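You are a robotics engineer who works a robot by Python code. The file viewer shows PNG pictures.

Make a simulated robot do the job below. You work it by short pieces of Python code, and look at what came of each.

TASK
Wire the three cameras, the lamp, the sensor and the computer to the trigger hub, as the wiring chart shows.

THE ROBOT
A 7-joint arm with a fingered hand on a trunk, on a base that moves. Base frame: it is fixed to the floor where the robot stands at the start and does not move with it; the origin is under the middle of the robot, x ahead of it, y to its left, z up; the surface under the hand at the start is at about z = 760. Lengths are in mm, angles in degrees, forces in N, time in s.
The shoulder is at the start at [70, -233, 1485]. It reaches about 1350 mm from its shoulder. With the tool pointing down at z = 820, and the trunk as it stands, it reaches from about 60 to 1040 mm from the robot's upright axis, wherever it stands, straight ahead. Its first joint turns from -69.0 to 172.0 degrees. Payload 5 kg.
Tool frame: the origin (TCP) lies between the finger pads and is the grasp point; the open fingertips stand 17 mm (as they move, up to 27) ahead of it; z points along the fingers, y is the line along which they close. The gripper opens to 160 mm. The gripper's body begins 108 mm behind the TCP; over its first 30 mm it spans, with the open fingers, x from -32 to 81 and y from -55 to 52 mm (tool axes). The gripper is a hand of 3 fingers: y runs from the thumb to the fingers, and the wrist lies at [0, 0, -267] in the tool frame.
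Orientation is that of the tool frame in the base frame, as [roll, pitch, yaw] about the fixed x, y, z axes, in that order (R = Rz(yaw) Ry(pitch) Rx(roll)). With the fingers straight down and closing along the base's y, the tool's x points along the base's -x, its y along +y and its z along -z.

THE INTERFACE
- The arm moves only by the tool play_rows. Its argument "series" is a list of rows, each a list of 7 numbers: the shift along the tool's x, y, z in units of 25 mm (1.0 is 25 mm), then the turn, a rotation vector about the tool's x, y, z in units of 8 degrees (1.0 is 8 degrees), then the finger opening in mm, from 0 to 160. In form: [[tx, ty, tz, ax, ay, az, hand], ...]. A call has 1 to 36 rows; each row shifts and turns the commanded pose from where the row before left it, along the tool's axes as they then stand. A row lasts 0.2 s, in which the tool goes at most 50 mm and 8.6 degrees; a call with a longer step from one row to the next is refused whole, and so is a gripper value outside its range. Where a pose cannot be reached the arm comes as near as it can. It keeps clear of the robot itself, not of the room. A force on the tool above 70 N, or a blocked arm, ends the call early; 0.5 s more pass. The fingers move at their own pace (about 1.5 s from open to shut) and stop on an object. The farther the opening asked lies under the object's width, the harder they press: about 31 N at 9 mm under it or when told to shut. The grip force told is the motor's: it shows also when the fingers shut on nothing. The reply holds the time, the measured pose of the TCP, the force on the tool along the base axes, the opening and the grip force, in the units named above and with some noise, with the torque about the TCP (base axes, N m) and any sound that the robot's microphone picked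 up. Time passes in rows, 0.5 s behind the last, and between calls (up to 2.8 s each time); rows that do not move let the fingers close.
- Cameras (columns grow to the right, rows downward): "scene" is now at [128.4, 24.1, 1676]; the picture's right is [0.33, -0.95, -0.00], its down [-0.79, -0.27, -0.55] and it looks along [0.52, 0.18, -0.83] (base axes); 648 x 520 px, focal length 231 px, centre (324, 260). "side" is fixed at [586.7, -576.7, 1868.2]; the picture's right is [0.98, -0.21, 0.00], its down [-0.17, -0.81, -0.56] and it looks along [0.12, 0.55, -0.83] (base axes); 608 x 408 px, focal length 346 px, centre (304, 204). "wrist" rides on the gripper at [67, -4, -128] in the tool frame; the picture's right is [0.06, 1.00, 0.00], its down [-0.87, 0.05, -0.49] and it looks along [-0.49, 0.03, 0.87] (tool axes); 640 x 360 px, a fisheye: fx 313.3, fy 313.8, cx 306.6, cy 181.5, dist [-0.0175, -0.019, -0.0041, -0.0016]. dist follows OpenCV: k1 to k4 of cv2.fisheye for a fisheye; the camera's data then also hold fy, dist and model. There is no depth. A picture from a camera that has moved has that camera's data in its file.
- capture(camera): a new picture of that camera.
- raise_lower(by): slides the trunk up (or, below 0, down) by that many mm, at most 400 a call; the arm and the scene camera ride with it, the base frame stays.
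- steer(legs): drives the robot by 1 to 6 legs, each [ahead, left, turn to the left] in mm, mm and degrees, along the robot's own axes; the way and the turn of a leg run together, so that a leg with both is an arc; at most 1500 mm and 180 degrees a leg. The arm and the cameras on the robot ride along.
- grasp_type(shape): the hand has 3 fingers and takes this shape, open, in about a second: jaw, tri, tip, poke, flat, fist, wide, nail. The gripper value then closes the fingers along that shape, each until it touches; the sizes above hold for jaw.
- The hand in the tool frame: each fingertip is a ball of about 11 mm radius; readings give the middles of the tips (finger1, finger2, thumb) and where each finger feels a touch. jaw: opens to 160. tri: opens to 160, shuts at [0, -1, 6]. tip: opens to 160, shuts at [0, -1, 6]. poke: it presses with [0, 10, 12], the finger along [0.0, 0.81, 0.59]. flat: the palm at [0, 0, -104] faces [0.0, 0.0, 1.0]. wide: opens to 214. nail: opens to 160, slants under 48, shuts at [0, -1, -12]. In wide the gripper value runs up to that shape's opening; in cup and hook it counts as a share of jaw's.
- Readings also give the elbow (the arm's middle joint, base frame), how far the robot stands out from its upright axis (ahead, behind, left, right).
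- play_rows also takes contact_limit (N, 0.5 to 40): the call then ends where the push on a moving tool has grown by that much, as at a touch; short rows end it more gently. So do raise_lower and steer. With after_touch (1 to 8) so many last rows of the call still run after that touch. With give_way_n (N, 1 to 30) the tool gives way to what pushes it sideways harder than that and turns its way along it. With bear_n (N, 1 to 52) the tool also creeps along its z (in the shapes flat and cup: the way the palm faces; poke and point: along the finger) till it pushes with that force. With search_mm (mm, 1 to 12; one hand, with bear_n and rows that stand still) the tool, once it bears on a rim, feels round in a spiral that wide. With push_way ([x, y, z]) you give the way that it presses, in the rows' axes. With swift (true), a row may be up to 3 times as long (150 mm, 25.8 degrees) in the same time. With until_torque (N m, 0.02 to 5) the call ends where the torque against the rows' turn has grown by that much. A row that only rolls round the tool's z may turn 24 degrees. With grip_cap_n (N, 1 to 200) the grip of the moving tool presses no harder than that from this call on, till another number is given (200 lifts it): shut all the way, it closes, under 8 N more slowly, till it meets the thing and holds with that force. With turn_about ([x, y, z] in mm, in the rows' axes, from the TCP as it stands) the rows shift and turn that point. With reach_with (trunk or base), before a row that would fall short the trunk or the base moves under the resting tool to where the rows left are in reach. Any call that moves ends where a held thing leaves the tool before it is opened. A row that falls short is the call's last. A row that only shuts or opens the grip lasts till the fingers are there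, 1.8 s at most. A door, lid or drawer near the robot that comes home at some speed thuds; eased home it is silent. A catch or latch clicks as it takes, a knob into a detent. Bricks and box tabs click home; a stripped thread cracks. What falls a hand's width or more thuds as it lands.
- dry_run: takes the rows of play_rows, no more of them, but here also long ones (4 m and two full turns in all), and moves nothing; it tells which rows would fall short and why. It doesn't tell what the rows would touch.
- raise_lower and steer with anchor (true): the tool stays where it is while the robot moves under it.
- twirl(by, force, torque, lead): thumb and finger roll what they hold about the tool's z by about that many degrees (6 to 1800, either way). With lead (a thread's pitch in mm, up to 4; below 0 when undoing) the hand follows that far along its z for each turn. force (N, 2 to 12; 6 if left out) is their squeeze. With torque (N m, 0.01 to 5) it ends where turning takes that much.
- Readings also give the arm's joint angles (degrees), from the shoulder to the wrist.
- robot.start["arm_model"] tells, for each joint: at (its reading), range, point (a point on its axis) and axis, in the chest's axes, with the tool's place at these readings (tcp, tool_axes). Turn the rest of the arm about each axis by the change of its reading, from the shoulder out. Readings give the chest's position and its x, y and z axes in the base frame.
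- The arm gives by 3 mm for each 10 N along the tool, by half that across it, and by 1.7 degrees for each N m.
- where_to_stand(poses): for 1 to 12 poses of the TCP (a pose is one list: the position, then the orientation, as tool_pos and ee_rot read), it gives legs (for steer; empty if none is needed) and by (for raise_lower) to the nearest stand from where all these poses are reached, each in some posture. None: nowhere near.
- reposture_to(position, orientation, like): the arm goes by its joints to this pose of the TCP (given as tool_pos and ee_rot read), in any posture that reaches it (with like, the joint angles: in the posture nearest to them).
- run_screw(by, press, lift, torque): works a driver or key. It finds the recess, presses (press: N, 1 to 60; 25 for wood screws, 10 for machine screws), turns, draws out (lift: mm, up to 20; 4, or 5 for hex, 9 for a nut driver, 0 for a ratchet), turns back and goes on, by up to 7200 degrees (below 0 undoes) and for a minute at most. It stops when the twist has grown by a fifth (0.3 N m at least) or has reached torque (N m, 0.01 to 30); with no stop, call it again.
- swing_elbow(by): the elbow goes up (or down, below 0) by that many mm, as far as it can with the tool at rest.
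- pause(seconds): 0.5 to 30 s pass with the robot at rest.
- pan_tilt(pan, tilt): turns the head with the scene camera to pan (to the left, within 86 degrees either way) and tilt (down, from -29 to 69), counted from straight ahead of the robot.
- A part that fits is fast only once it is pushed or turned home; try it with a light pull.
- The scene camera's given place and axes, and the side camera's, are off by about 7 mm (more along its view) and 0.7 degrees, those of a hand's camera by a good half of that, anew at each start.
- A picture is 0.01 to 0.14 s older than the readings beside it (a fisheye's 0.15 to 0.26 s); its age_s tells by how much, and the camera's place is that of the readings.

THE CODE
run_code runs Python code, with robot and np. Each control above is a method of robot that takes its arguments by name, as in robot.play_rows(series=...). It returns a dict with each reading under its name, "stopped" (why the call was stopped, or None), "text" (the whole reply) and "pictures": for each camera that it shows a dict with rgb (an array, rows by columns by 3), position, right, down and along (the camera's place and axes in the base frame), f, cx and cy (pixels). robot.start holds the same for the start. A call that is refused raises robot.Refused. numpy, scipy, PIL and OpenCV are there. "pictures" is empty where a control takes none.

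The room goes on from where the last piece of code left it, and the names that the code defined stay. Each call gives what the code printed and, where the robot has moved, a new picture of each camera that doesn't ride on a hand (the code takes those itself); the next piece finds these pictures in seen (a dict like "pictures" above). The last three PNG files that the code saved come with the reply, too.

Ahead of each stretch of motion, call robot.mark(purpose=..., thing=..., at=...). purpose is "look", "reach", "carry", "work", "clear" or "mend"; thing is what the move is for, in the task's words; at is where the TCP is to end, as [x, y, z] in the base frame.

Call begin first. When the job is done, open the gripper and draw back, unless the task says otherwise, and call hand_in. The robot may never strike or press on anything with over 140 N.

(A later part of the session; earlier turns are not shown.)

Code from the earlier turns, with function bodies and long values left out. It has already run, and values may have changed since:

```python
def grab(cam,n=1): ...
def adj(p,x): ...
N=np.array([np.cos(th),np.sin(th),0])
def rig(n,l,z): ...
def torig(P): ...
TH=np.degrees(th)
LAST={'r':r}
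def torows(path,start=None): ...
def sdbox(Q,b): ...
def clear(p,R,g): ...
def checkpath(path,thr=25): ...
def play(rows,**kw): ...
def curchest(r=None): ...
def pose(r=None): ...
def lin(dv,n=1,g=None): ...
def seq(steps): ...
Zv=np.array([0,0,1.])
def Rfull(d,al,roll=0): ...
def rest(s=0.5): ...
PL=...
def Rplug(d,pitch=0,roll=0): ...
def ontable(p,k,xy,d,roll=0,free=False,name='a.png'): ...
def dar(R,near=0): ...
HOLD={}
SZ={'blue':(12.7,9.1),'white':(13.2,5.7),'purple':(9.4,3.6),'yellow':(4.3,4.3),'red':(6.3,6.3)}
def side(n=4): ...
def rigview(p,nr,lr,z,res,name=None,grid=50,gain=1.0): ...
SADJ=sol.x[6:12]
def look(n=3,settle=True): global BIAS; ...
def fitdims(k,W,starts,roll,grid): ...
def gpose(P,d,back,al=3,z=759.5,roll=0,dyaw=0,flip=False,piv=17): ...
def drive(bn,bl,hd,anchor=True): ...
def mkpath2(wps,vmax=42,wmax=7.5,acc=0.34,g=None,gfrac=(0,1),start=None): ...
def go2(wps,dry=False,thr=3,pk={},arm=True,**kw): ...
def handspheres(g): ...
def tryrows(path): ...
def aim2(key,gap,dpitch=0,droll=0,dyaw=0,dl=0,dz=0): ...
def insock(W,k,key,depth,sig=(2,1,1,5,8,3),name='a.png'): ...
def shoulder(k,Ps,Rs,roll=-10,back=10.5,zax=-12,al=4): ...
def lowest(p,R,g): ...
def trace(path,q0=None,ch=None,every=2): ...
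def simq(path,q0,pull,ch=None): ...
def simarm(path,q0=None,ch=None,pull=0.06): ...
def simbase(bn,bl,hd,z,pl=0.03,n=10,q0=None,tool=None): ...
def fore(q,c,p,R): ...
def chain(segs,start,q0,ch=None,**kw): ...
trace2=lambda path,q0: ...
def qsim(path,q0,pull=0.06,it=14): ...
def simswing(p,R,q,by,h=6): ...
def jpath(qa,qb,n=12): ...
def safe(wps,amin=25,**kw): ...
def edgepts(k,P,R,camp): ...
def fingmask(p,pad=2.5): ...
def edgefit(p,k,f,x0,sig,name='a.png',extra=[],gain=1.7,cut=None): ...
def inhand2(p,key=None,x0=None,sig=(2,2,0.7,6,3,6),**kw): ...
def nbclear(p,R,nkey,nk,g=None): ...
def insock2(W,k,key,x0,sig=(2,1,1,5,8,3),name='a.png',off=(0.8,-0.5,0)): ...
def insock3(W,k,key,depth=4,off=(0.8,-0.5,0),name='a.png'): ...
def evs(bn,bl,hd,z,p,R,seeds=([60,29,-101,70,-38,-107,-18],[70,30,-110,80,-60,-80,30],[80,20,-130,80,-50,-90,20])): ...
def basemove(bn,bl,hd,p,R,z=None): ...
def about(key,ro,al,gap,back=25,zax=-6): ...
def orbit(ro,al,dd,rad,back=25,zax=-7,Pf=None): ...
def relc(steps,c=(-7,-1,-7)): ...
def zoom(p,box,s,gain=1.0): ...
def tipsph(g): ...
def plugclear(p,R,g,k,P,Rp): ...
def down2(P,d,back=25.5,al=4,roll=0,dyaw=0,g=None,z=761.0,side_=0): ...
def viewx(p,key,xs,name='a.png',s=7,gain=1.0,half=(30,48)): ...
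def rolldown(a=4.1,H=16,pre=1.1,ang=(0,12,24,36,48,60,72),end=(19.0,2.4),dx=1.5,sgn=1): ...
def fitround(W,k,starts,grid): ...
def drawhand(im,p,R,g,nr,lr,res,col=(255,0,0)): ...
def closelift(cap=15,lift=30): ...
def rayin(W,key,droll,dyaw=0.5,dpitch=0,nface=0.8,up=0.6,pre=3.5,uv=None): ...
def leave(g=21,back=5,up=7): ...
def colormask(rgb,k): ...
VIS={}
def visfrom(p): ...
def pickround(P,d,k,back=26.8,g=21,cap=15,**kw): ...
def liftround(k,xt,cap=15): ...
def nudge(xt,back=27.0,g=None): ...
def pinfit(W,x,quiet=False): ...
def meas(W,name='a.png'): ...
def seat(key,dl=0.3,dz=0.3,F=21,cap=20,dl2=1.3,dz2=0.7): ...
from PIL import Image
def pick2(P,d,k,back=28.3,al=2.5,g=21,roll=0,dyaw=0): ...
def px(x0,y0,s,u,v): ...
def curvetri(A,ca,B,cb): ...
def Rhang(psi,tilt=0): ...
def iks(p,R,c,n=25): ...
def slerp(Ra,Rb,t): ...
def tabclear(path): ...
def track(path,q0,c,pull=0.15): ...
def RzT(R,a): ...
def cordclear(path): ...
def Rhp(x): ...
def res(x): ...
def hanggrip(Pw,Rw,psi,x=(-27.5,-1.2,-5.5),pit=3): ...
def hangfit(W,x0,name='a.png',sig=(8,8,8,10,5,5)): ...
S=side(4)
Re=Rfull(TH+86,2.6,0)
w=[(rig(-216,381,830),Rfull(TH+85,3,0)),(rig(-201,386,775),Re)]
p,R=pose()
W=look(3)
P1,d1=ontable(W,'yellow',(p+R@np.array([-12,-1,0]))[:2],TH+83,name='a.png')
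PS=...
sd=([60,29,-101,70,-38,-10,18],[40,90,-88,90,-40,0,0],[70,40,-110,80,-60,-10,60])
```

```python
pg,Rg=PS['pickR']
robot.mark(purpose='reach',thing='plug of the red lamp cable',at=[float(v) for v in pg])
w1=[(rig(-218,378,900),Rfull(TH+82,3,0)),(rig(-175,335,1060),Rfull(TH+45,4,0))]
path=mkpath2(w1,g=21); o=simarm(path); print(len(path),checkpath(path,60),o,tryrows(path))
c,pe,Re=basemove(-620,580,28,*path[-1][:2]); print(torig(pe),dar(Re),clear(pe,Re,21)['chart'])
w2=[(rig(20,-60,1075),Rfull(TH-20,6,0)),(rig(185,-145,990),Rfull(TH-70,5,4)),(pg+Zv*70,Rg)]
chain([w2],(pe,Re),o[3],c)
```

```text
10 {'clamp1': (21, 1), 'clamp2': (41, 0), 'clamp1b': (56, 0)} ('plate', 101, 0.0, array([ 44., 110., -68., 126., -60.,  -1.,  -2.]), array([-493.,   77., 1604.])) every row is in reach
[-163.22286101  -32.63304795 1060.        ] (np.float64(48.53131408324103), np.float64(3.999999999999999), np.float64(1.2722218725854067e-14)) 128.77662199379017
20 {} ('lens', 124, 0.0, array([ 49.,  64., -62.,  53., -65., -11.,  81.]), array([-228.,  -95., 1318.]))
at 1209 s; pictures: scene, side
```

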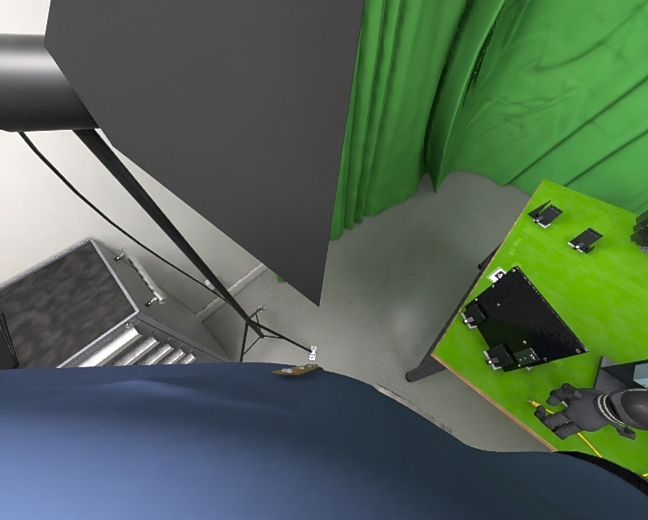

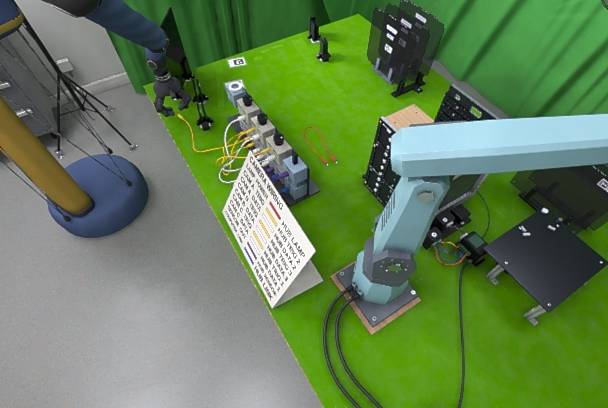

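```python
r=safe(w1,g=21,thr=8)
r=drive(-620,580,28,anchor=False)
w2=[(rig(20,-60,1075),Rfull(TH-20,6,0)),(rig(185,-145,990),Rfull(TH-70,5,4)),(pg+Zv*55,Rg)]
path=mkpath2(w2); t=tryrows(path); print(t)
if t.startswith('every'):
    r=safe(w2,g=21)
    W=look(5); Image.fromarray(np.clip(W['rgb']*1.2,0,255).astype('uint8')).resize((1280,720)).save('b.png')
    rigview(W,(170,300),(-250,-110),765,7,'a.png',grid=10,gain=1.2)
```

```text
arm ('plate', 101, 0.0, array([ 44., 110., -68., 126., -60.,  -1.,  -2.]), array([-493.,   77., 1604.]))
near: {'clamp1': (21, 1)}
t1211.3 pos[ 332.5  701.2 1060.1] rig[-173.7  335.3 1060.1] d64.9 al3.9 roll0.1 F(n,l,z)[ 0.1 -0.7 -0.4] M[0.04, -0.01, -0.01] w19.3 ff0.0 q[ 49 110 -70 127 -62  -1  -2] el[ 109  352 1599] 
   > joints allow a turn about the tool's z of: [170.0, -170.0]
t1214.1 pos[ 467.8  359.9 1061.2] rig[-163.5  -31.7 1061.2] d48.7 al3.8 roll-0.0 F(n,l,z)[0.7 0.2 0.5] M[-0.04, 0.02, -0.04] w19.3 ff0.0 q[ 49 110 -70 127 -63  -1  -2] el[ 158   86 1596] 
base [-615.  588.] 28.2
every row is in reach
arm ('lens', 112, 0.0, array([ 50.,  63., -65.,  52., -64., -10.,  81.]), array([-224.,  -92., 1313.]))
t1219.1 pos[876.5 350.3 815.9] rig[ 217.2 -180.7  815.9] d-69.8 al3.8 roll6.8 F(n,l,z)[ 0.5  0.1 -0.1] M[0.02, 0.0, 0.02] w19.4 ff0.1 q[ 47  64 -59  53 -65 -12  80] el[ 424  283 1312] 
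   > joints allow a turn about the tool's z of: [100.0, -280.0]
at 1220 s; pictures: scene, side, b.png, a.png
```

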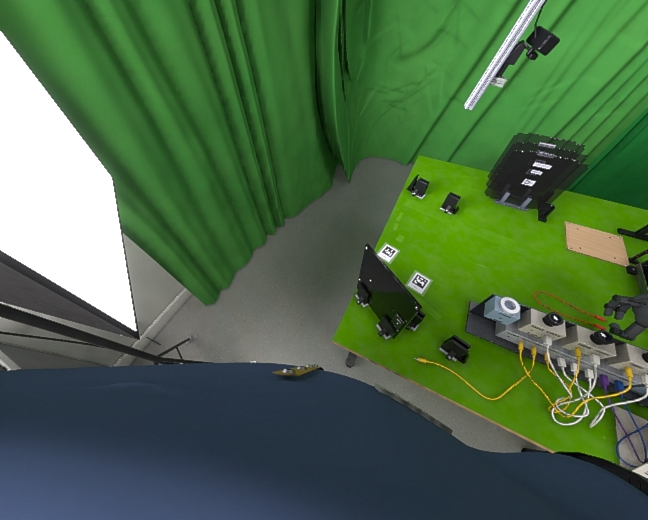

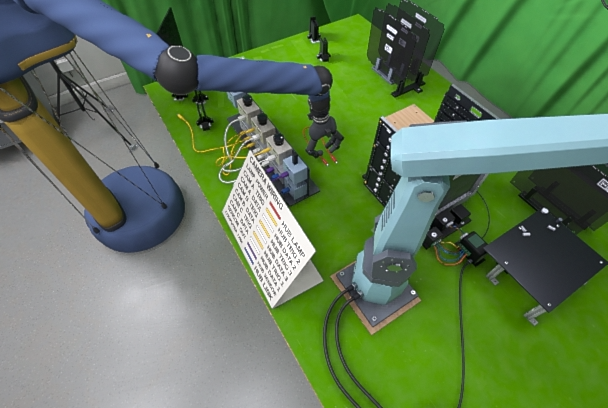

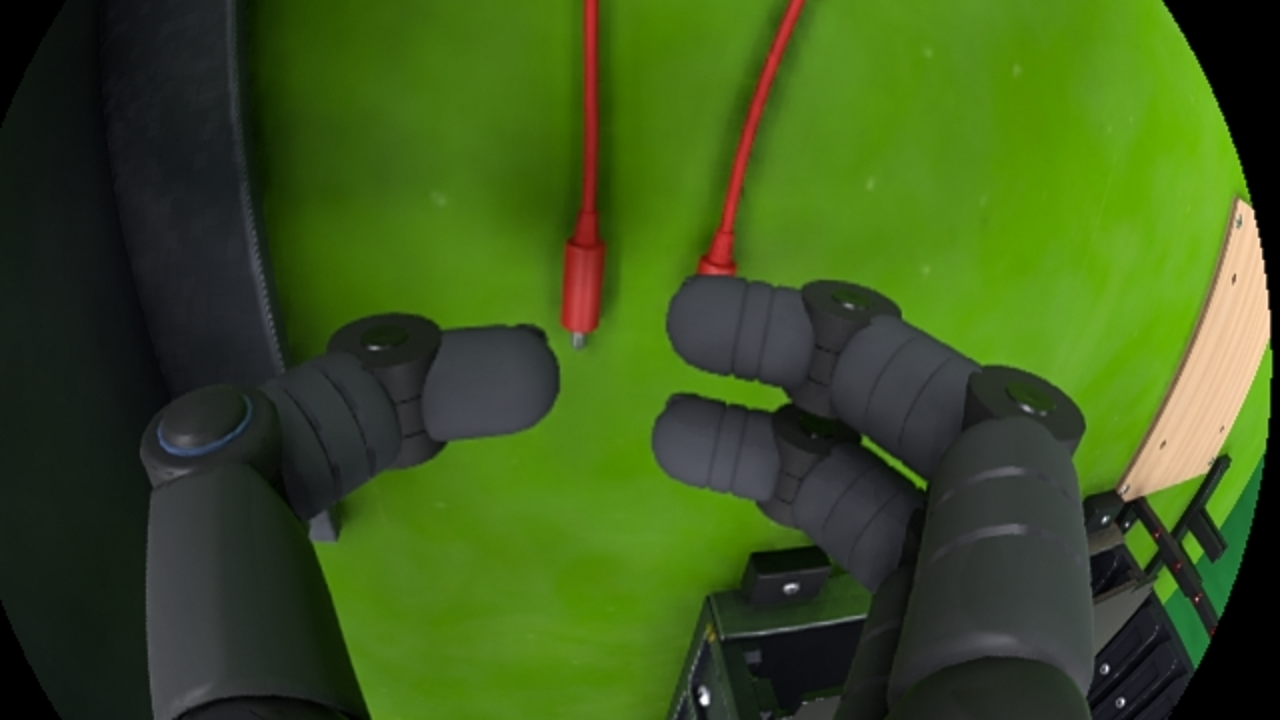

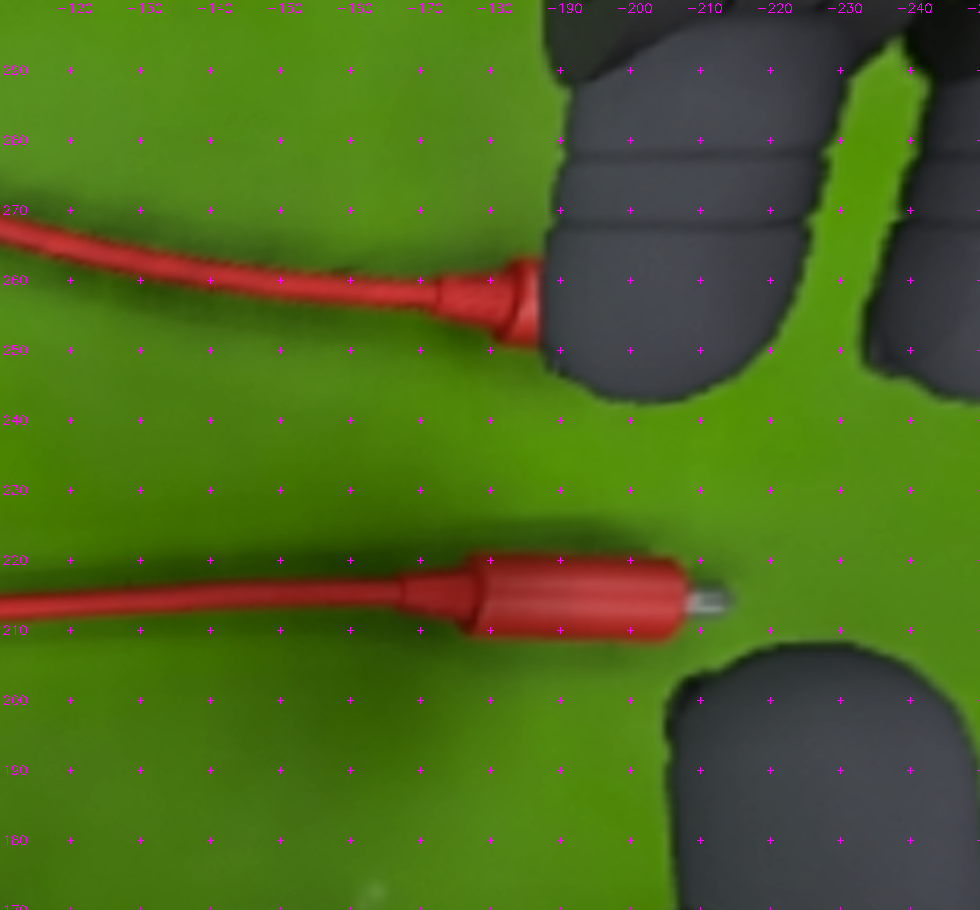

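```python
print(SZ)
PL['red']={'w':12.0,'h':12.0,'L':27.8,'tw':5.3,'th':5.3,'tl':9.0,'rl':9.5,'rr':2.9,'round':True}
VIS['m']=None
g=[{'w':w_,'h':w_,'L':L_} for w_ in (11.5,12,12.5) for L_ in (26,27,28,29)]
o=fitdims('red',W,[(rig(214.5,-191,0)[:2],TH-91)],0,g); print(o[:4]); PL['red'].update(o[0][1])
PR,dR_=ontable(W,'red',rig(214.5,-191,0)[:2],TH-91,name='a.png'); print(torig(PR),dR_-TH)
```

```text
{'blue': (12.7, 9.1), 'white': (13.2, 5.7), 'purple': (9.4, 3.6), 'yellow': (4.3, 4.3), 'red': (6.3, 6.3)}
[(np.float64(0.1), {'w': 12.5, 'h': 12.5, 'L': 28}), (np.float64(0.102), {'w': 12, 'h': 12, 'L': 28}), (np.float64(0.102), {'w': 12.5, 'h': 12.5, 'L': 27}), (np.float64(0.108), {'w': 12, 'h': 12, 'L': 29})]
red mid [877.2 342.  -71.6] front [881.6 328.7 765.2] rms 0.1
[ 214.58664317 -202.82798166  765.25      ] -91.63458285119614
at 1220 s; pictures: a.png
```

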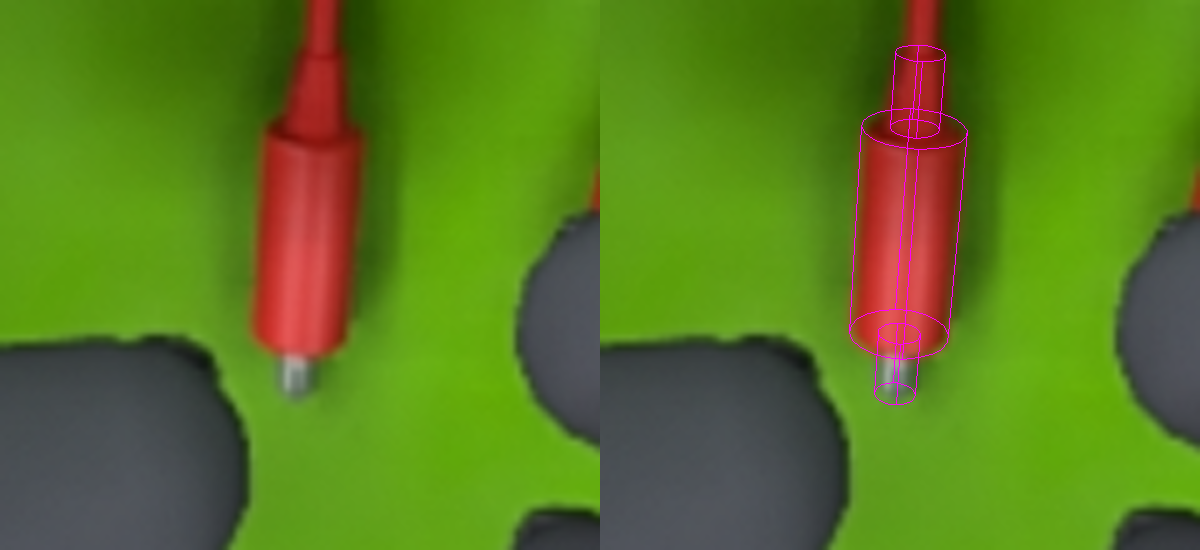

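```python
PL['red'].update(w=12.3,h=12.3,L=27.7,tl=8.8)
xt=pick2(PR,dR_,'red',back=28.2,al=3,g=19,roll=7)
```

```text
t1220.5 pos[873.2 356.2 775. ] rig[ 216.1 -174.1  775. ] d-71.7 al3.3 roll7.0 F(n,l,z)[ 0.6 -0.7  0. ] M[0.01, -0.02, -0.02] w19.8 ff0.1 q[ 45  61 -59  50 -62 -11  80] el[ 427  300 1289] 
   > joints allow a turn about the tool's z of: [350.0, -290.0]
t1221.9 pos[875.9 355.9 761. ] rig[ 218.5 -175.3  761. ] d-71.7 al2.8 roll7.1 F(n,l,z)[-0.1  0.4  1.3] M[-0.05, -0.01, 0.0] w19.4 ff0.1 q[ 45  60 -59  47 -61 -10  78] el[ 430  307 1281] STOP:stopped in row 3: the force on the tool changed by as much as was asked; the commanded pose now lies on the row's line, as far along as the tool got
   > touch: [-, -, [0.7, -23.2, -2.3]]
   > joints allow a turn about the tool's z of: [350.0, -290.0]
   > stopped in row 3: the force on the tool changed by as much as was asked; the commanded pose now lies on the row's line, as far along as the tool got
red mid [878.4 340.7 -71.7] front [882.7 327.6 765.2] rms 0.111
in tool [-28.8  -2.7  -2.2] -0.0 761.8 [None, None, [0.7, -23.2, -2.3]]
at 1222 s; pictures: scene, side, c.png
```

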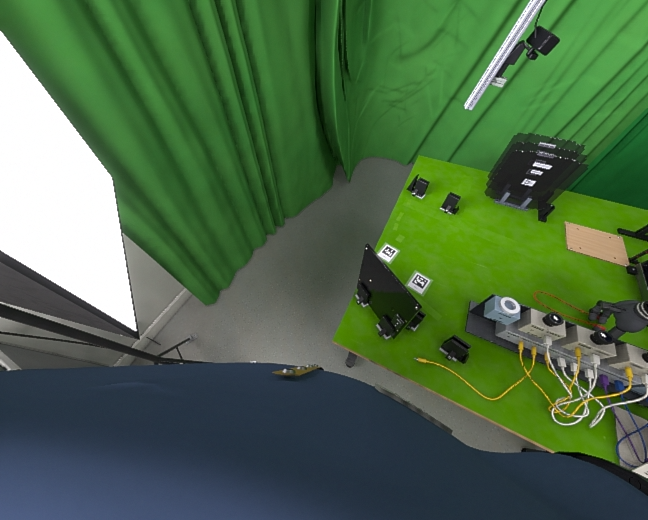

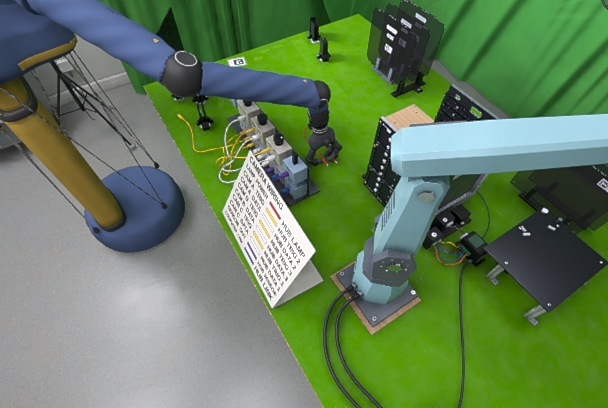

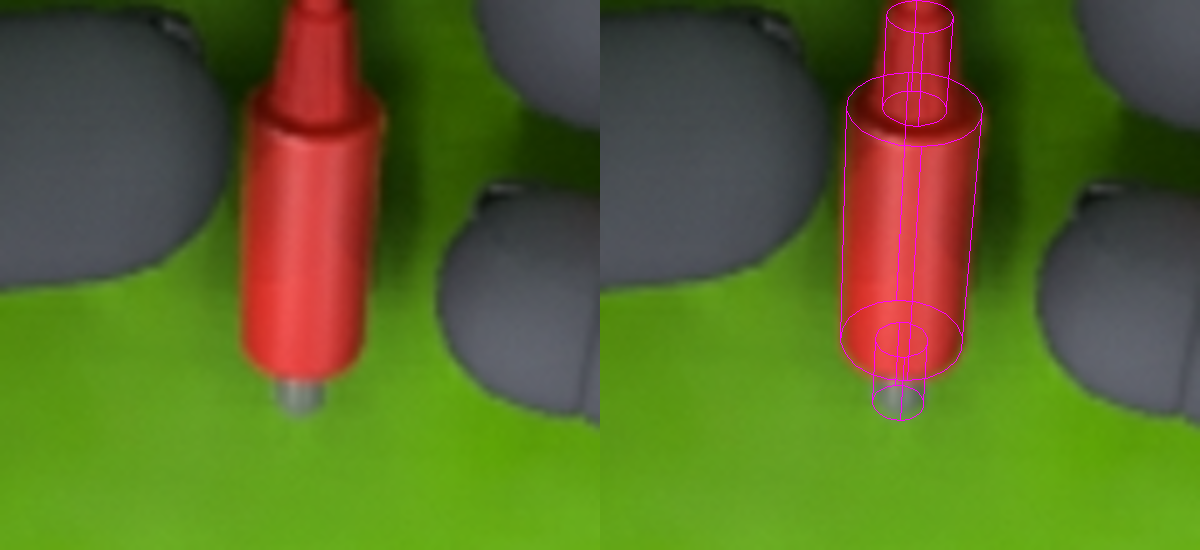

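```python
xt2=nudge(xt,28.4)
robot.mark(purpose='carry',thing='red lamp cable to hub LAMP',at=[float(v) for v in rig(-30,140,805)])
r=closelift(cap=12,lift=30); HOLD.update(k='red',x=np.array([-28,-1.0,-2.8,2,3.5,0]))
W=look(4); meas(W); print(HOLD['x'].round(1))
Image.fromarray(np.clip(W['rgb']*1.2,0,255).astype('uint8')).resize((1280,720)).save('b.png')
```

```text
t1222.6 pos[875.1 355.6 759.8] rig[ 217.6 -175.3  759.8] d-71.7 al2.7 roll7.2 F(n,l,z)[0.5 0.5 1.3] M[-0.02, 0.01, -0.01] w19.4 ff0.0 q[ 45  60 -59  48 -61 -10  78] el[ 429  306 1280] 
   > touch: [-, -, [1.6, -23.1, -1.8]]
   > joints allow a turn about the tool's z of: [350.0, -290.0]
t1223.9 pos[874.6 354.1 760.6] rig[ 216.7 -176.5  760.6] d-71.7 al2.7 roll7.2 F(n,l,z)[ 0.8 -1.5  2.7] M[-0.01, 0.02, 0.02] w3.8 ff5.1 q[ 45  60 -59  48 -61 -10  78] el[ 429  306 1280] 
   > touch: [[12.7, 2.4, -8.1], [-14.9, 4.9, -8.3], [-0.7, -5.8, -8.8]]
   > joints allow a turn about the tool's z of: [350.0, -290.0]
t1225.2 pos[873.8 354.5 789.5] rig[ 216.  -175.9  789.5] d-71.7 al2.7 roll7.2 F(n,l,z)[ 0.4 -0.5 -0.5] M[-0.01, 0.02, 0.0] w3.6 ff4.5 q[ 45  62 -58  51 -63 -11  80] el[ 422  292 1296] 
   > touch: [[12.3, 3.5, -7.4], [-14.4, 3.2, -8.3], [-1.9, -5.5, -7.2]]
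   > joints allow a turn about the tool's z of: [350.0, -280.0]
[[15.2, 10.0, -11.2], [-14.6, 12.1, -12.1], [-0.3, -15.0, -12.6]]
in hand [-27.   -3.4  -2.8  -5.    3.3   0. ] rms 0.1
pin fit [-27.   -3.1  -2.8  -4.3   3.2   0. ] width px 12.0
5.5 3.6 [[11.3, 3.2, -7.5], [-13.3, 3.6, -7.9], [-1.5, -6.0, -7.2]]
[-27.   -3.1  -2.8  -4.3   3.2   0. ]
at 1226 s; pictures: scene, side, a.png, b.png
```

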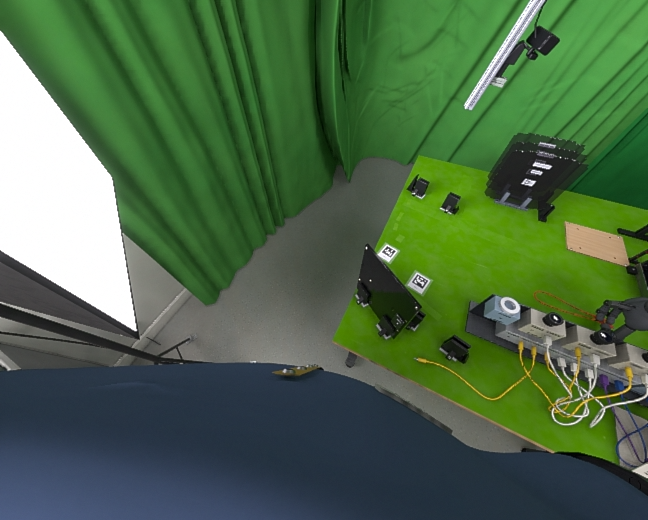

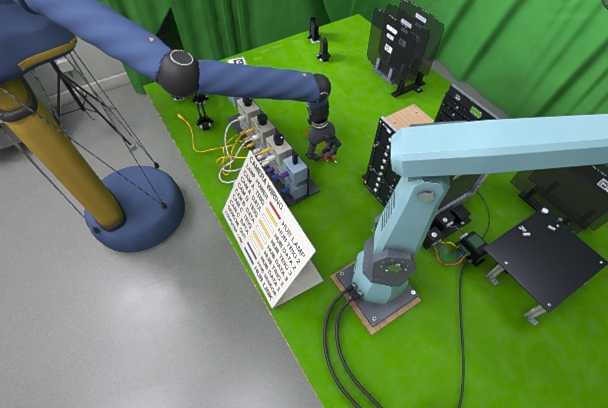

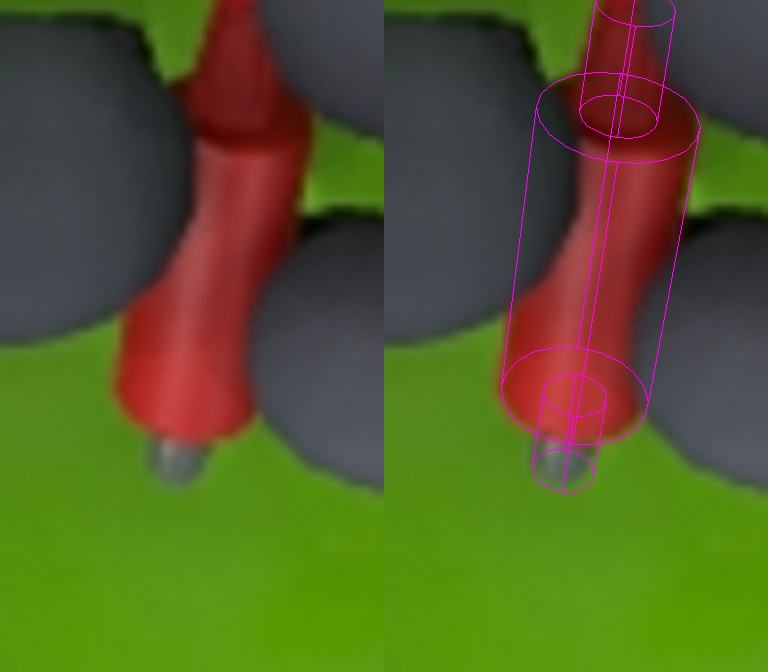

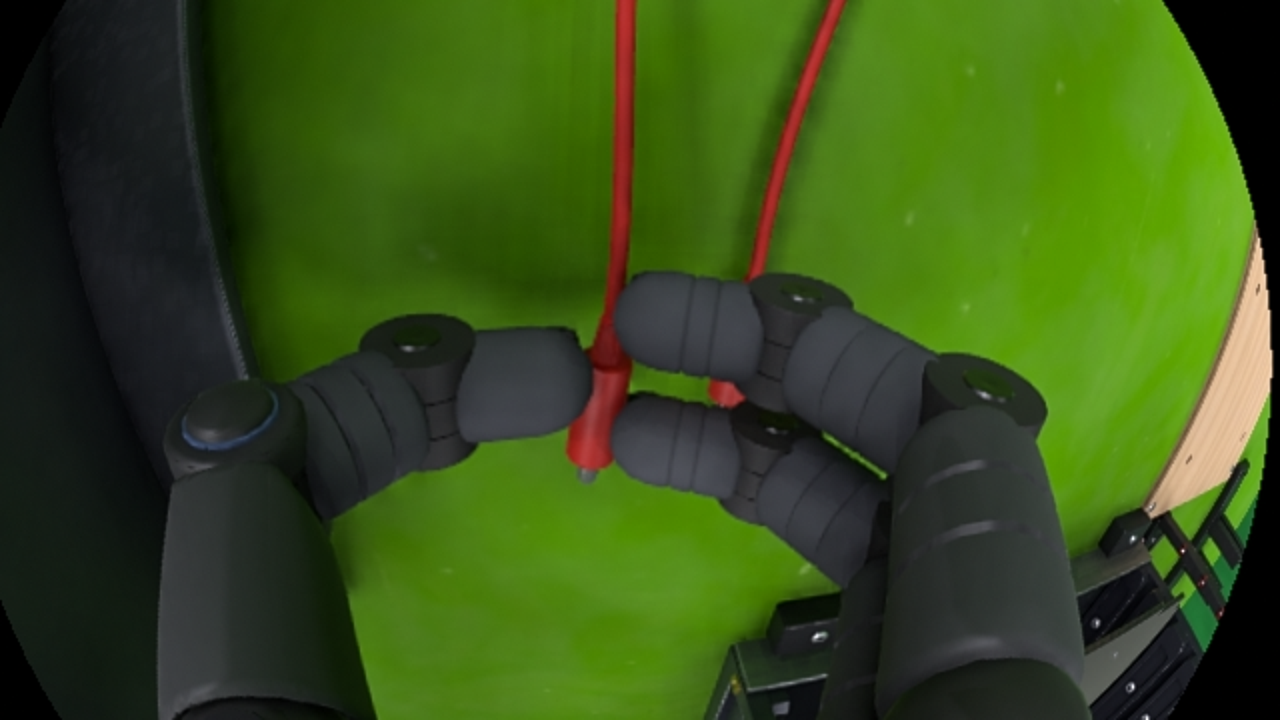

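```python
r=play(lin([0,0,0],3,0),grip_cap_n=16); print(r['fingertips'])
W=look(4); meas(W); print(HOLD['x'].round(1))
```

```text
t1227.6 pos[876.4 352.9 789.5] rig[ 217.9 -178.3  789.5] d-71.7 al2.7 roll7.2 F(n,l,z)[-0.  -0.6  0. ] M[-0.01, 0.02, -0.05] w0.9 ff16.2 q[ 45  62 -58  51 -63 -11  80] el[ 420  294 1296] 
   > mean force: [0.1, 0.18, -0.18]
   > touch: [[10.8, 1.2, -5.2], [-11.7, 4.3, -4.9], [-2.9, -5.9, -5.5]]
   > joints allow a turn about the tool's z of: [350.0, -280.0]
[[15.5, 9.0, -12.5], [-15.0, 11.3, -10.3], [0.2, -13.8, -13.0]]
in hand [-26.6  -2.8  -2.9  -3.5   3.3  -0. ] rms 0.088
pin fit [-26.6  -2.7  -2.9  -3.4   3.1   0. ] width px 11.4
15.6 0.9 [[11.4, 1.9, -5.8], [-12.1, 3.9, -5.4], [-2.8, -6.3, -5.3]]
[-26.6  -2.7  -2.9  -3.4   3.1   0. ]
at 1228 s; pictures: scene, side, a.png
```

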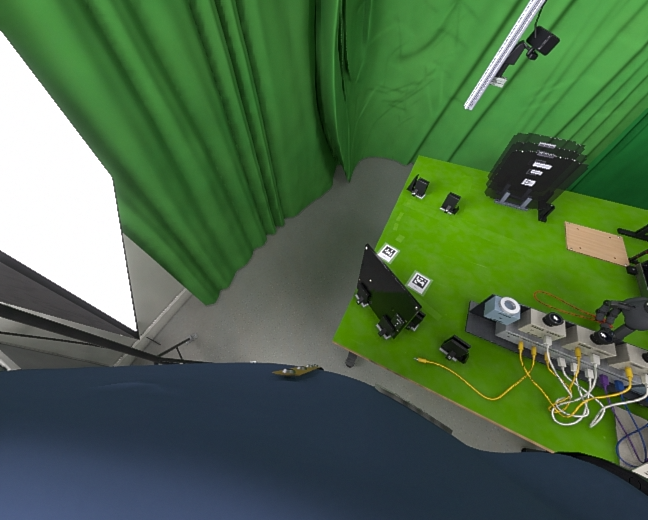

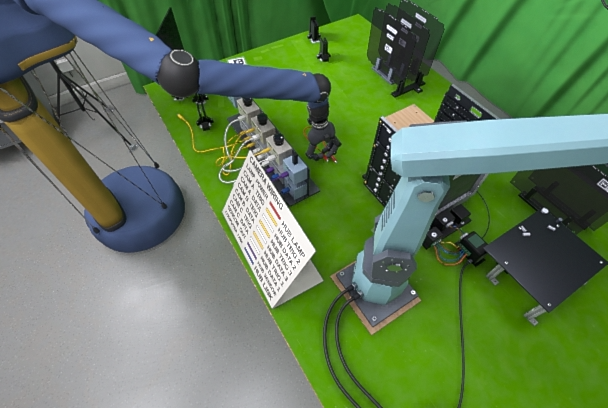

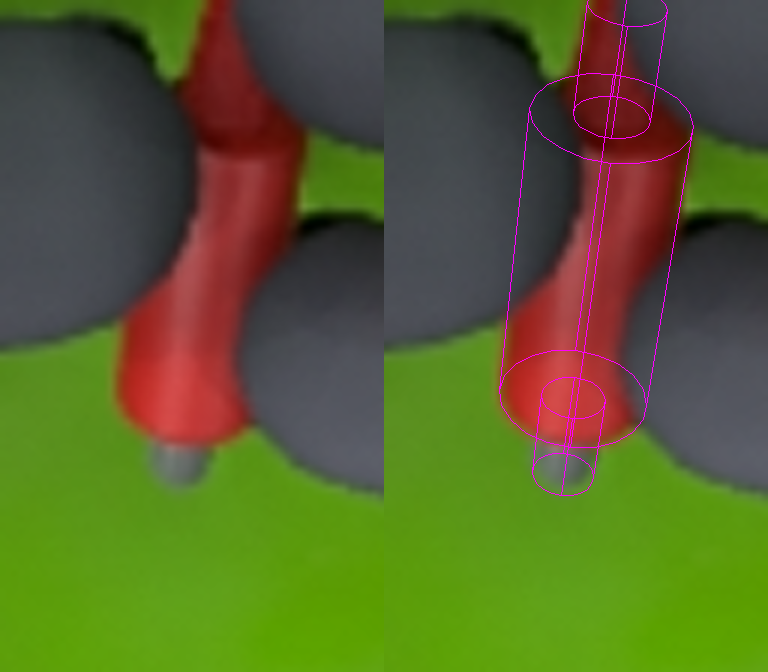

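```python
def hclear(p,R,g,box):
    S_=np.r_[handspheres(g),tipsph(g)]; Q=torig(p+S_[:,:3]@R.T); d_=sdbox(Q,box)-S_[:,3]; i=d_.argmin(); return round(float(d_[i]),1),S_[i].round().tolist()
ADb=(-25.5,1,75.5,91.5,899,911); ADr=(-60,-25,80,87,901,908); T1b=(-27,1,94,107,803,816.5)
for ro in (-10,-13,-16,-20,-24):
    pf,Rf=aim2('hLAMP',-9.8,droll=ro)
    print(ro,np.round(dar(Rf,20),1),'AD',hclear(pf,Rf,12,ADb),'cord',hclear(pf,Rf,12,ADr)[0],'T1',plugclear(pf,Rf,12,'yellow',rig(1,100.4,809.7),Rplug(TH)))
sv=dict(HOLD); HOLD.update(k='yellow',x=np.array([-26.1,-1.4,-2.5,1.3,5,0])); pf,Rf=aim2('hT2',-14,droll=-15); print('hT2/BT was',hclear(pf,Rf,12,(-27,1,-4,9,898.5,911.5))); HOLD.update(sv)
```

```text
-10 [ 23.5   2.4 -10.2] AD (-2.5, [0.0, -52.0, -83.0, 16.0]) cord 2.2 T1 1.7
-13 [ 23.5   2.3 -13.2] AD (1.7, [0.0, -52.0, -83.0, 16.0]) cord 6.3 T1 3.7
-16 [ 23.6   2.1 -16.2] AD (3.0, [0.0, -62.0, -61.0, 16.0]) cord 6.6 T1 5.7
-20 [ 23.7   1.8 -20.1] AD (2.8, [0.0, -62.0, -61.0, 16.0]) cord 7.2 T1 8.0
-24 [ 23.8   1.5 -24.1] AD (4.8, [0.0, -62.0, -61.0, 16.0]) cord 9.6 T1 10.3
hT2/BT was (5.3, [0.0, -62.0, -61.0, 16.0])
at 1228 s; pictures: none, as the robot has not moved
```

```python
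w1=[(rig(215,-140,950),Rfull(TH-84,8,3)),(rig(218,-30,1160),Rfull(TH-58,28,0)),(rig(215,150,1290),Rfull(TH-30,40,0)),(rig(195,430,1285),Rfull(TH,40,0))]
path=mkpath2(w1,vmax=30,acc=0.15); o=simarm(path); t=tryrows(path); print(len(path),checkpath(path,60),o,t)
pa,Ra=aim2('hLAMP',34,droll=-17,dz=20,dl=16)
w2=[(rig(188,425,1215),Rfull(TH+2,36,0)),(rig(125,365,1115),Rfull(TH+3,28,-2)),(rig(30,305,1025),Rfull(TH+3,19,-5)),(rig(-58,235,930),Rfull(TH+3,9,-11)),(pa,Ra)]
chain([w2],path[-1][:2],o[3],None,vmax=24,acc=0.15)
if t.startswith('every'):
    r=safe(w1,vmax=30,acc=0.15); r=rest(0.8)
    S=side(2); C=adj(grab('scene',2),SADJ)
    Image.fromarray(np.clip(S['rgb'],0,255).astype('uint8')[0:160,170:330]).resize((800,800),Image.BICUBIC).save('a.png')
    Image.fromarray(np.clip(C['rgb'],0,255).astype('uint8')[160:320,370:530]).resize((800,800),Image.BICUBIC).save('b.png')
```

```text
37 {} ('lens', 93, 7.2, array([ 119.,   48., -115.,  126.,  -73.,  -26.,   84.]), array([-102.,   20., 1664.])) every row is in reach
32 {'rig': (33, 22), 'lens': (25, 19), 'clamp1': (14, 27)} ('lens', 97, 0.0, array([  74.,   65., -115.,  118.,  -72.,  -35.,   59.]), array([-191.,  -93., 1390.]))
arm ('lens', 93, 7.2, array([ 119.,   48., -115.,  126.,  -73.,  -26.,   84.]), array([-102.,   20., 1664.]))
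NOT RUN
t1228.9 pos[874.6 353.9 790. ] rig[ 216.6 -176.7  790. ] d-71.7 al2.7 roll7.2 F(n,l,z)[-0.9 -0.3  0.2] M[-0.01, -0.02, -0.02] w0.9 ff15.6 q[ 45  62 -58  51 -63 -11  80] el[ 420  294 1296] 
   > mean force: [0.15, 0.18, 0.06]
   > touch: [[10.8, 2.2, -6.1], [-13.0, 4.0, -4.9], [-3.3, -5.7, -4.9]]
at 1229 s; pictures: scene, side, a.png, b.png
```

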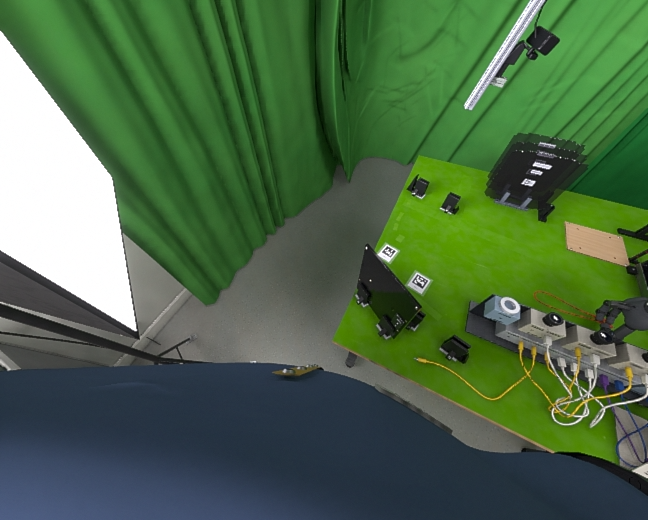

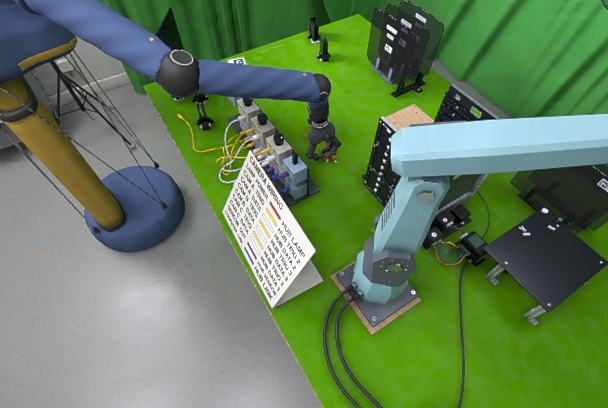

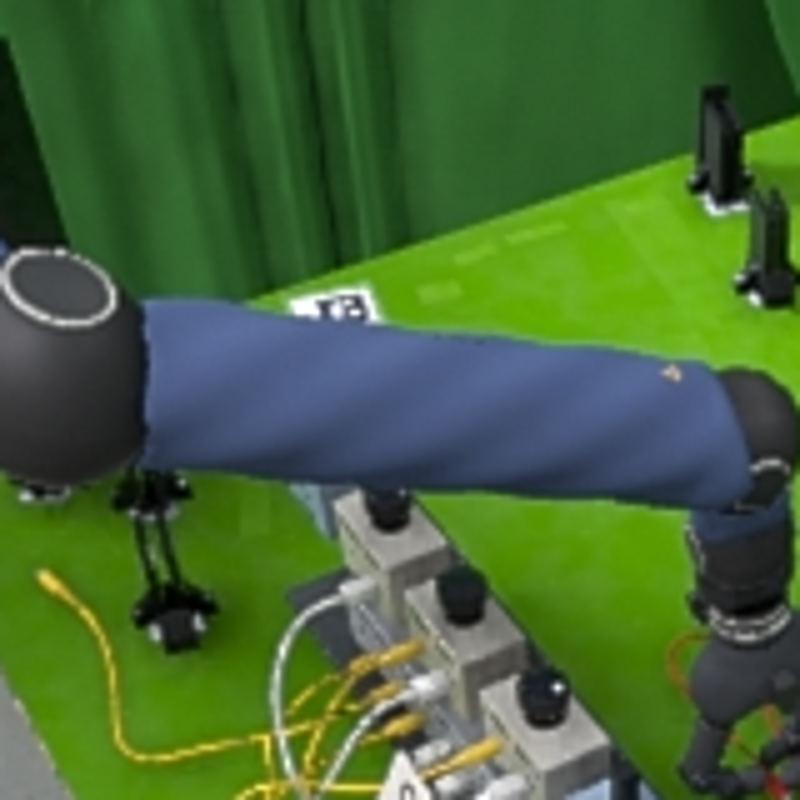

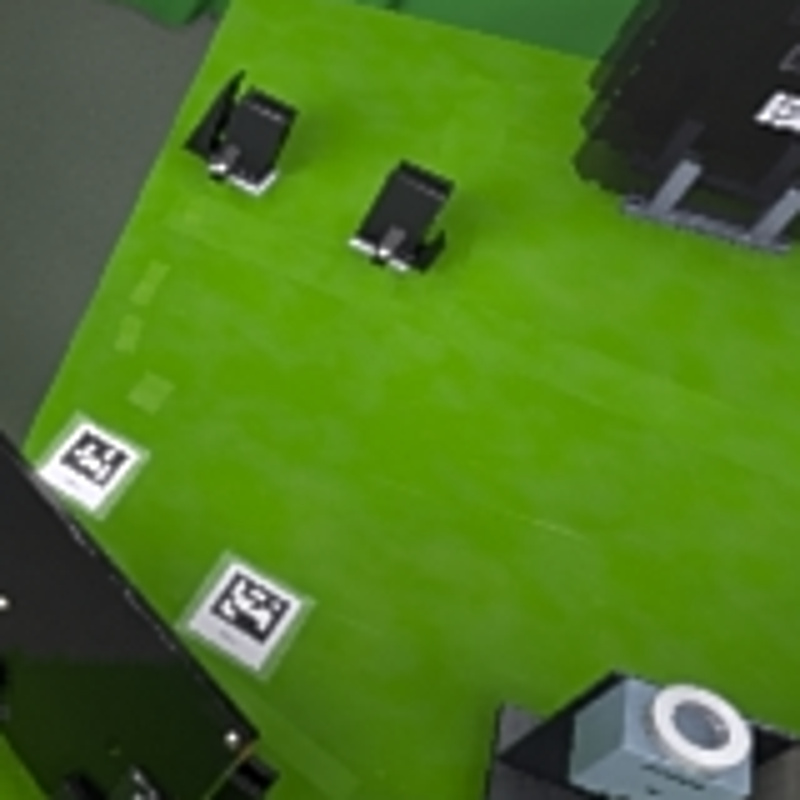

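```python
for a1,a2,a3,d2_,d3 in [(8,28,40,-58,-30),(14,38,50,-55,-25),(14,38,50,-45,-10),(18,42,52,-62,-35)]:
    w1=[(rig(215,-140,950),Rfull(TH-78,a1,3)),(rig(225,-30,1160),Rfull(TH+d2_,a2,0)),(rig(220,150,1285),Rfull(TH+d3,a3,0)),(rig(185,425,1285),Rfull(TH,46,0))]
    path=mkpath2(w1,vmax=30,acc=0.15); print(len(path),track(path,LAST['r']['joint angles'],curchest(),0.06),simarm(path)[:3],checkpath(path,60))
```

```text
36 (0, (10, 5), 8, [118, 48, -115, 130, -73, -34, 87]) ('lens', 93, 7.9) {}
36 (0, (11, 5), 9, [117, 49, -113, 130, -75, -34, 87]) ('lens', 93, 9.0) {}
36 (0, (14, 5), 3, [109, 51, -103, 130, -81, -36, 86]) ('lens', 93, 3.2) {}
36 (0, (10, 5), 11, [120, 48, -117, 130, -72, -34, 87]) ('lens', 92, 11.4) {}
at 1229 s; pictures: none, as the robot has not moved
```

```python
w1=[(rig(218,-140,950),Rfull(TH-76,16,5)),(rig(228,-30,1160),Rfull(TH-45,40,6)),(rig(220,150,1285),Rfull(TH-12,48,4)),(rig(185,425,1285),Rfull(TH,46,0))]
path=mkpath2(w1,vmax=30,acc=0.15); tk=track(path,LAST['r']['joint angles'],curchest(),0.15); print(len(path),tk,simarm(path,pull=0.15),checkpath(path,60))
t=robot.dry_run(series=torows(path)[:36])['text'].split('\n')[0]; print(t)
if t.startswith('every') and tk[2]<2:
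    r=go2(w1,vmax=30,acc=0.15); r=rest(0.8)
    S=side(2); C=adj(grab('scene',2),SADJ)
    Image.fromarray(np.clip(S['rgb'],0,255).astype('uint8')[0:160,170:330]).resize((800,800),Image.BICUBIC).save('a.png')
    Image.fromarray(np.clip(C['rgb'],0,255).astype('uint8')[160:320,370:530]).resize((800,800),Image.BICUBIC).save('b.png')
```

```text
36 (5, (30, 5), 0, [115, 49, -111, 130, -76, -35, 86]) ('lens', 93, 0.0, array([ 115.,   49., -111.,  130.,  -76.,  -35.,   86.]), array([-100.,    9., 1637.])) {}
every row is in reach
t1236.6 pos[ 636.9  910.9 1283.8] rig[ 184.1  428.  1283.8] d20.2 al46.1 roll0.0 F(n,l,z)[ 0.5  0.3 -0.6] M[0.04, 0.0, 0.0] w0.8 ff15.9 q[ 115   49 -111  131  -77  -35   88] el[ 510  427 1643] 
   > touch: [[11.1, 2.1, -5.1], [-13.4, 3.3, -4.4], [-4.4, -6.1, -5.1]]
   > joints allow a turn about the tool's z of: [80.0, -260.0]
t1237.8 pos[ 637.1  910.5 1283.8] rig[ 184.2  427.6 1283.8] d20.2 al46.1 roll0.0 F(n,l,z)[-0.4  0.3 -0.8] M[0.01, 0.01, 0.01] w0.8 ff15.6 q[ 115   49 -111  131  -77  -35   87] el[ 506  430 1643] 
   > mean force: [-0.25, 0.37, -0.2]
   > touch: [[10.5, 2.3, -5.7], [-13.0, 3.7, -4.6], [-3.5, -7.1, -5.1]]
at 1241 s; pictures: scene, side, a.png, b.png
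```

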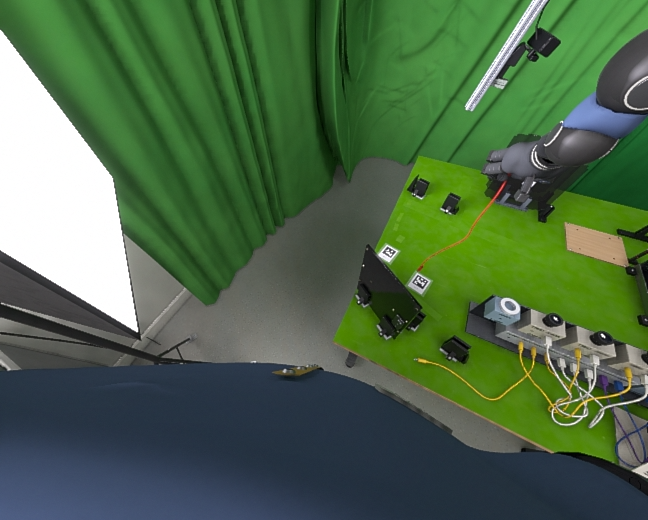

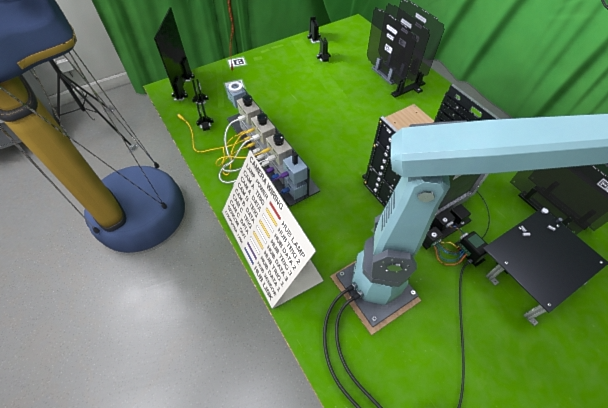

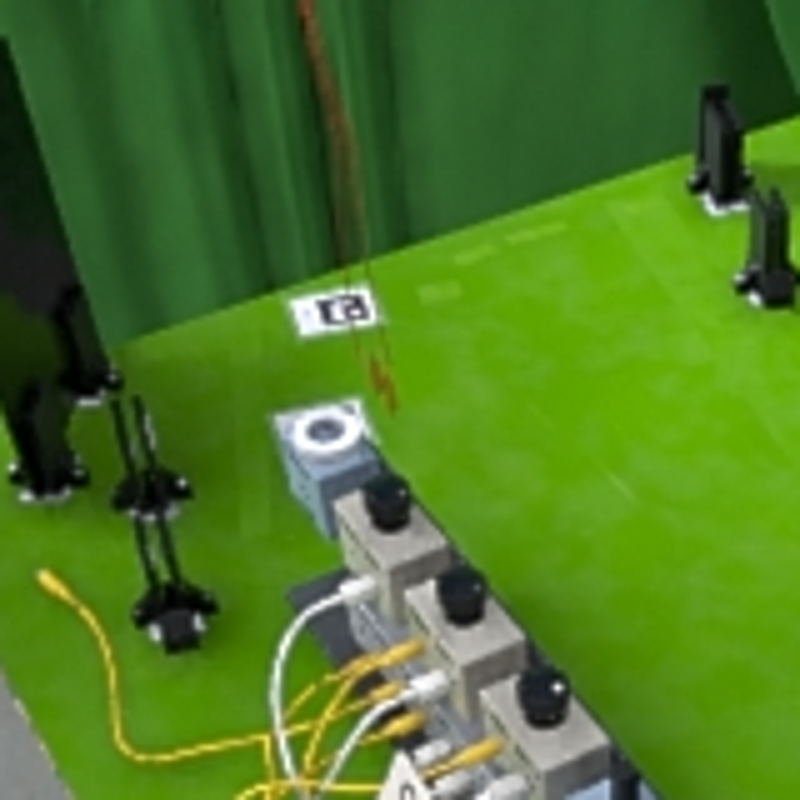

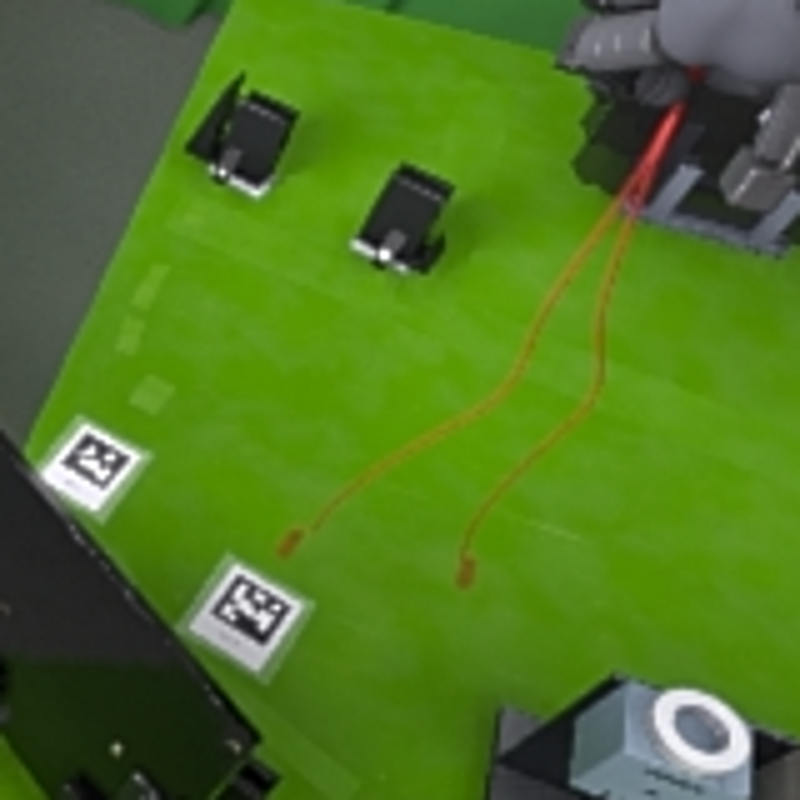

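```python
pa,Ra=aim2('hLAMP',30,droll=-16,dz=16,dl=8)
w2=[(rig(180,424,1212),Rfull(TH+2,42,0)),(rig(122,362,1112),Rfull(TH+3,31,-1)),(rig(28,300,1030),Rfull(TH+4,19,-4)),(rig(-58,215,945),Rfull(TH+6,8,-8)),(pa,Ra)]
path=mkpath2(w2,vmax=24,acc=0.12); print(len(path),track(path,LAST['r']['joint angles'],curchest(),0.15),simarm(path,pull=0.15),checkpath(path,50)); print(tryrows(path))
print([ (i,hclear(p_,R_,12,(-140,-25,78,90,880,912))[0]) for i,(p_,R_,*_) in enumerate(path) if i>len(path)-9])
pf,Rf=aim2('hLAMP',-9.8,droll=-17); print({k:round(float(v)) for k,v in clear(pf,Rf,12).items() if v<60})
```

```text
34 (9, (0, 5), 0, [67, 67, -106, 116, -72, -36, 55]) ('lens', 92, 0.0, array([  67.,   67., -106.,  116.,  -72.,  -36.,   55.]), array([-218., -106., 1374.])) {'rig': (39, 24), 'lens': (26, 21), 'clamp1': (30, 28)}
every row is in reach
[(26, 39.1), (27, 24.0), (28, 12.6), (29, 7.2), (30, 3.4), (31, 0.6), (32, -1.2), (33, -2.1)]
{'rig': -3, 'lens': 7}
at 1245 s; pictures: scene, side
```

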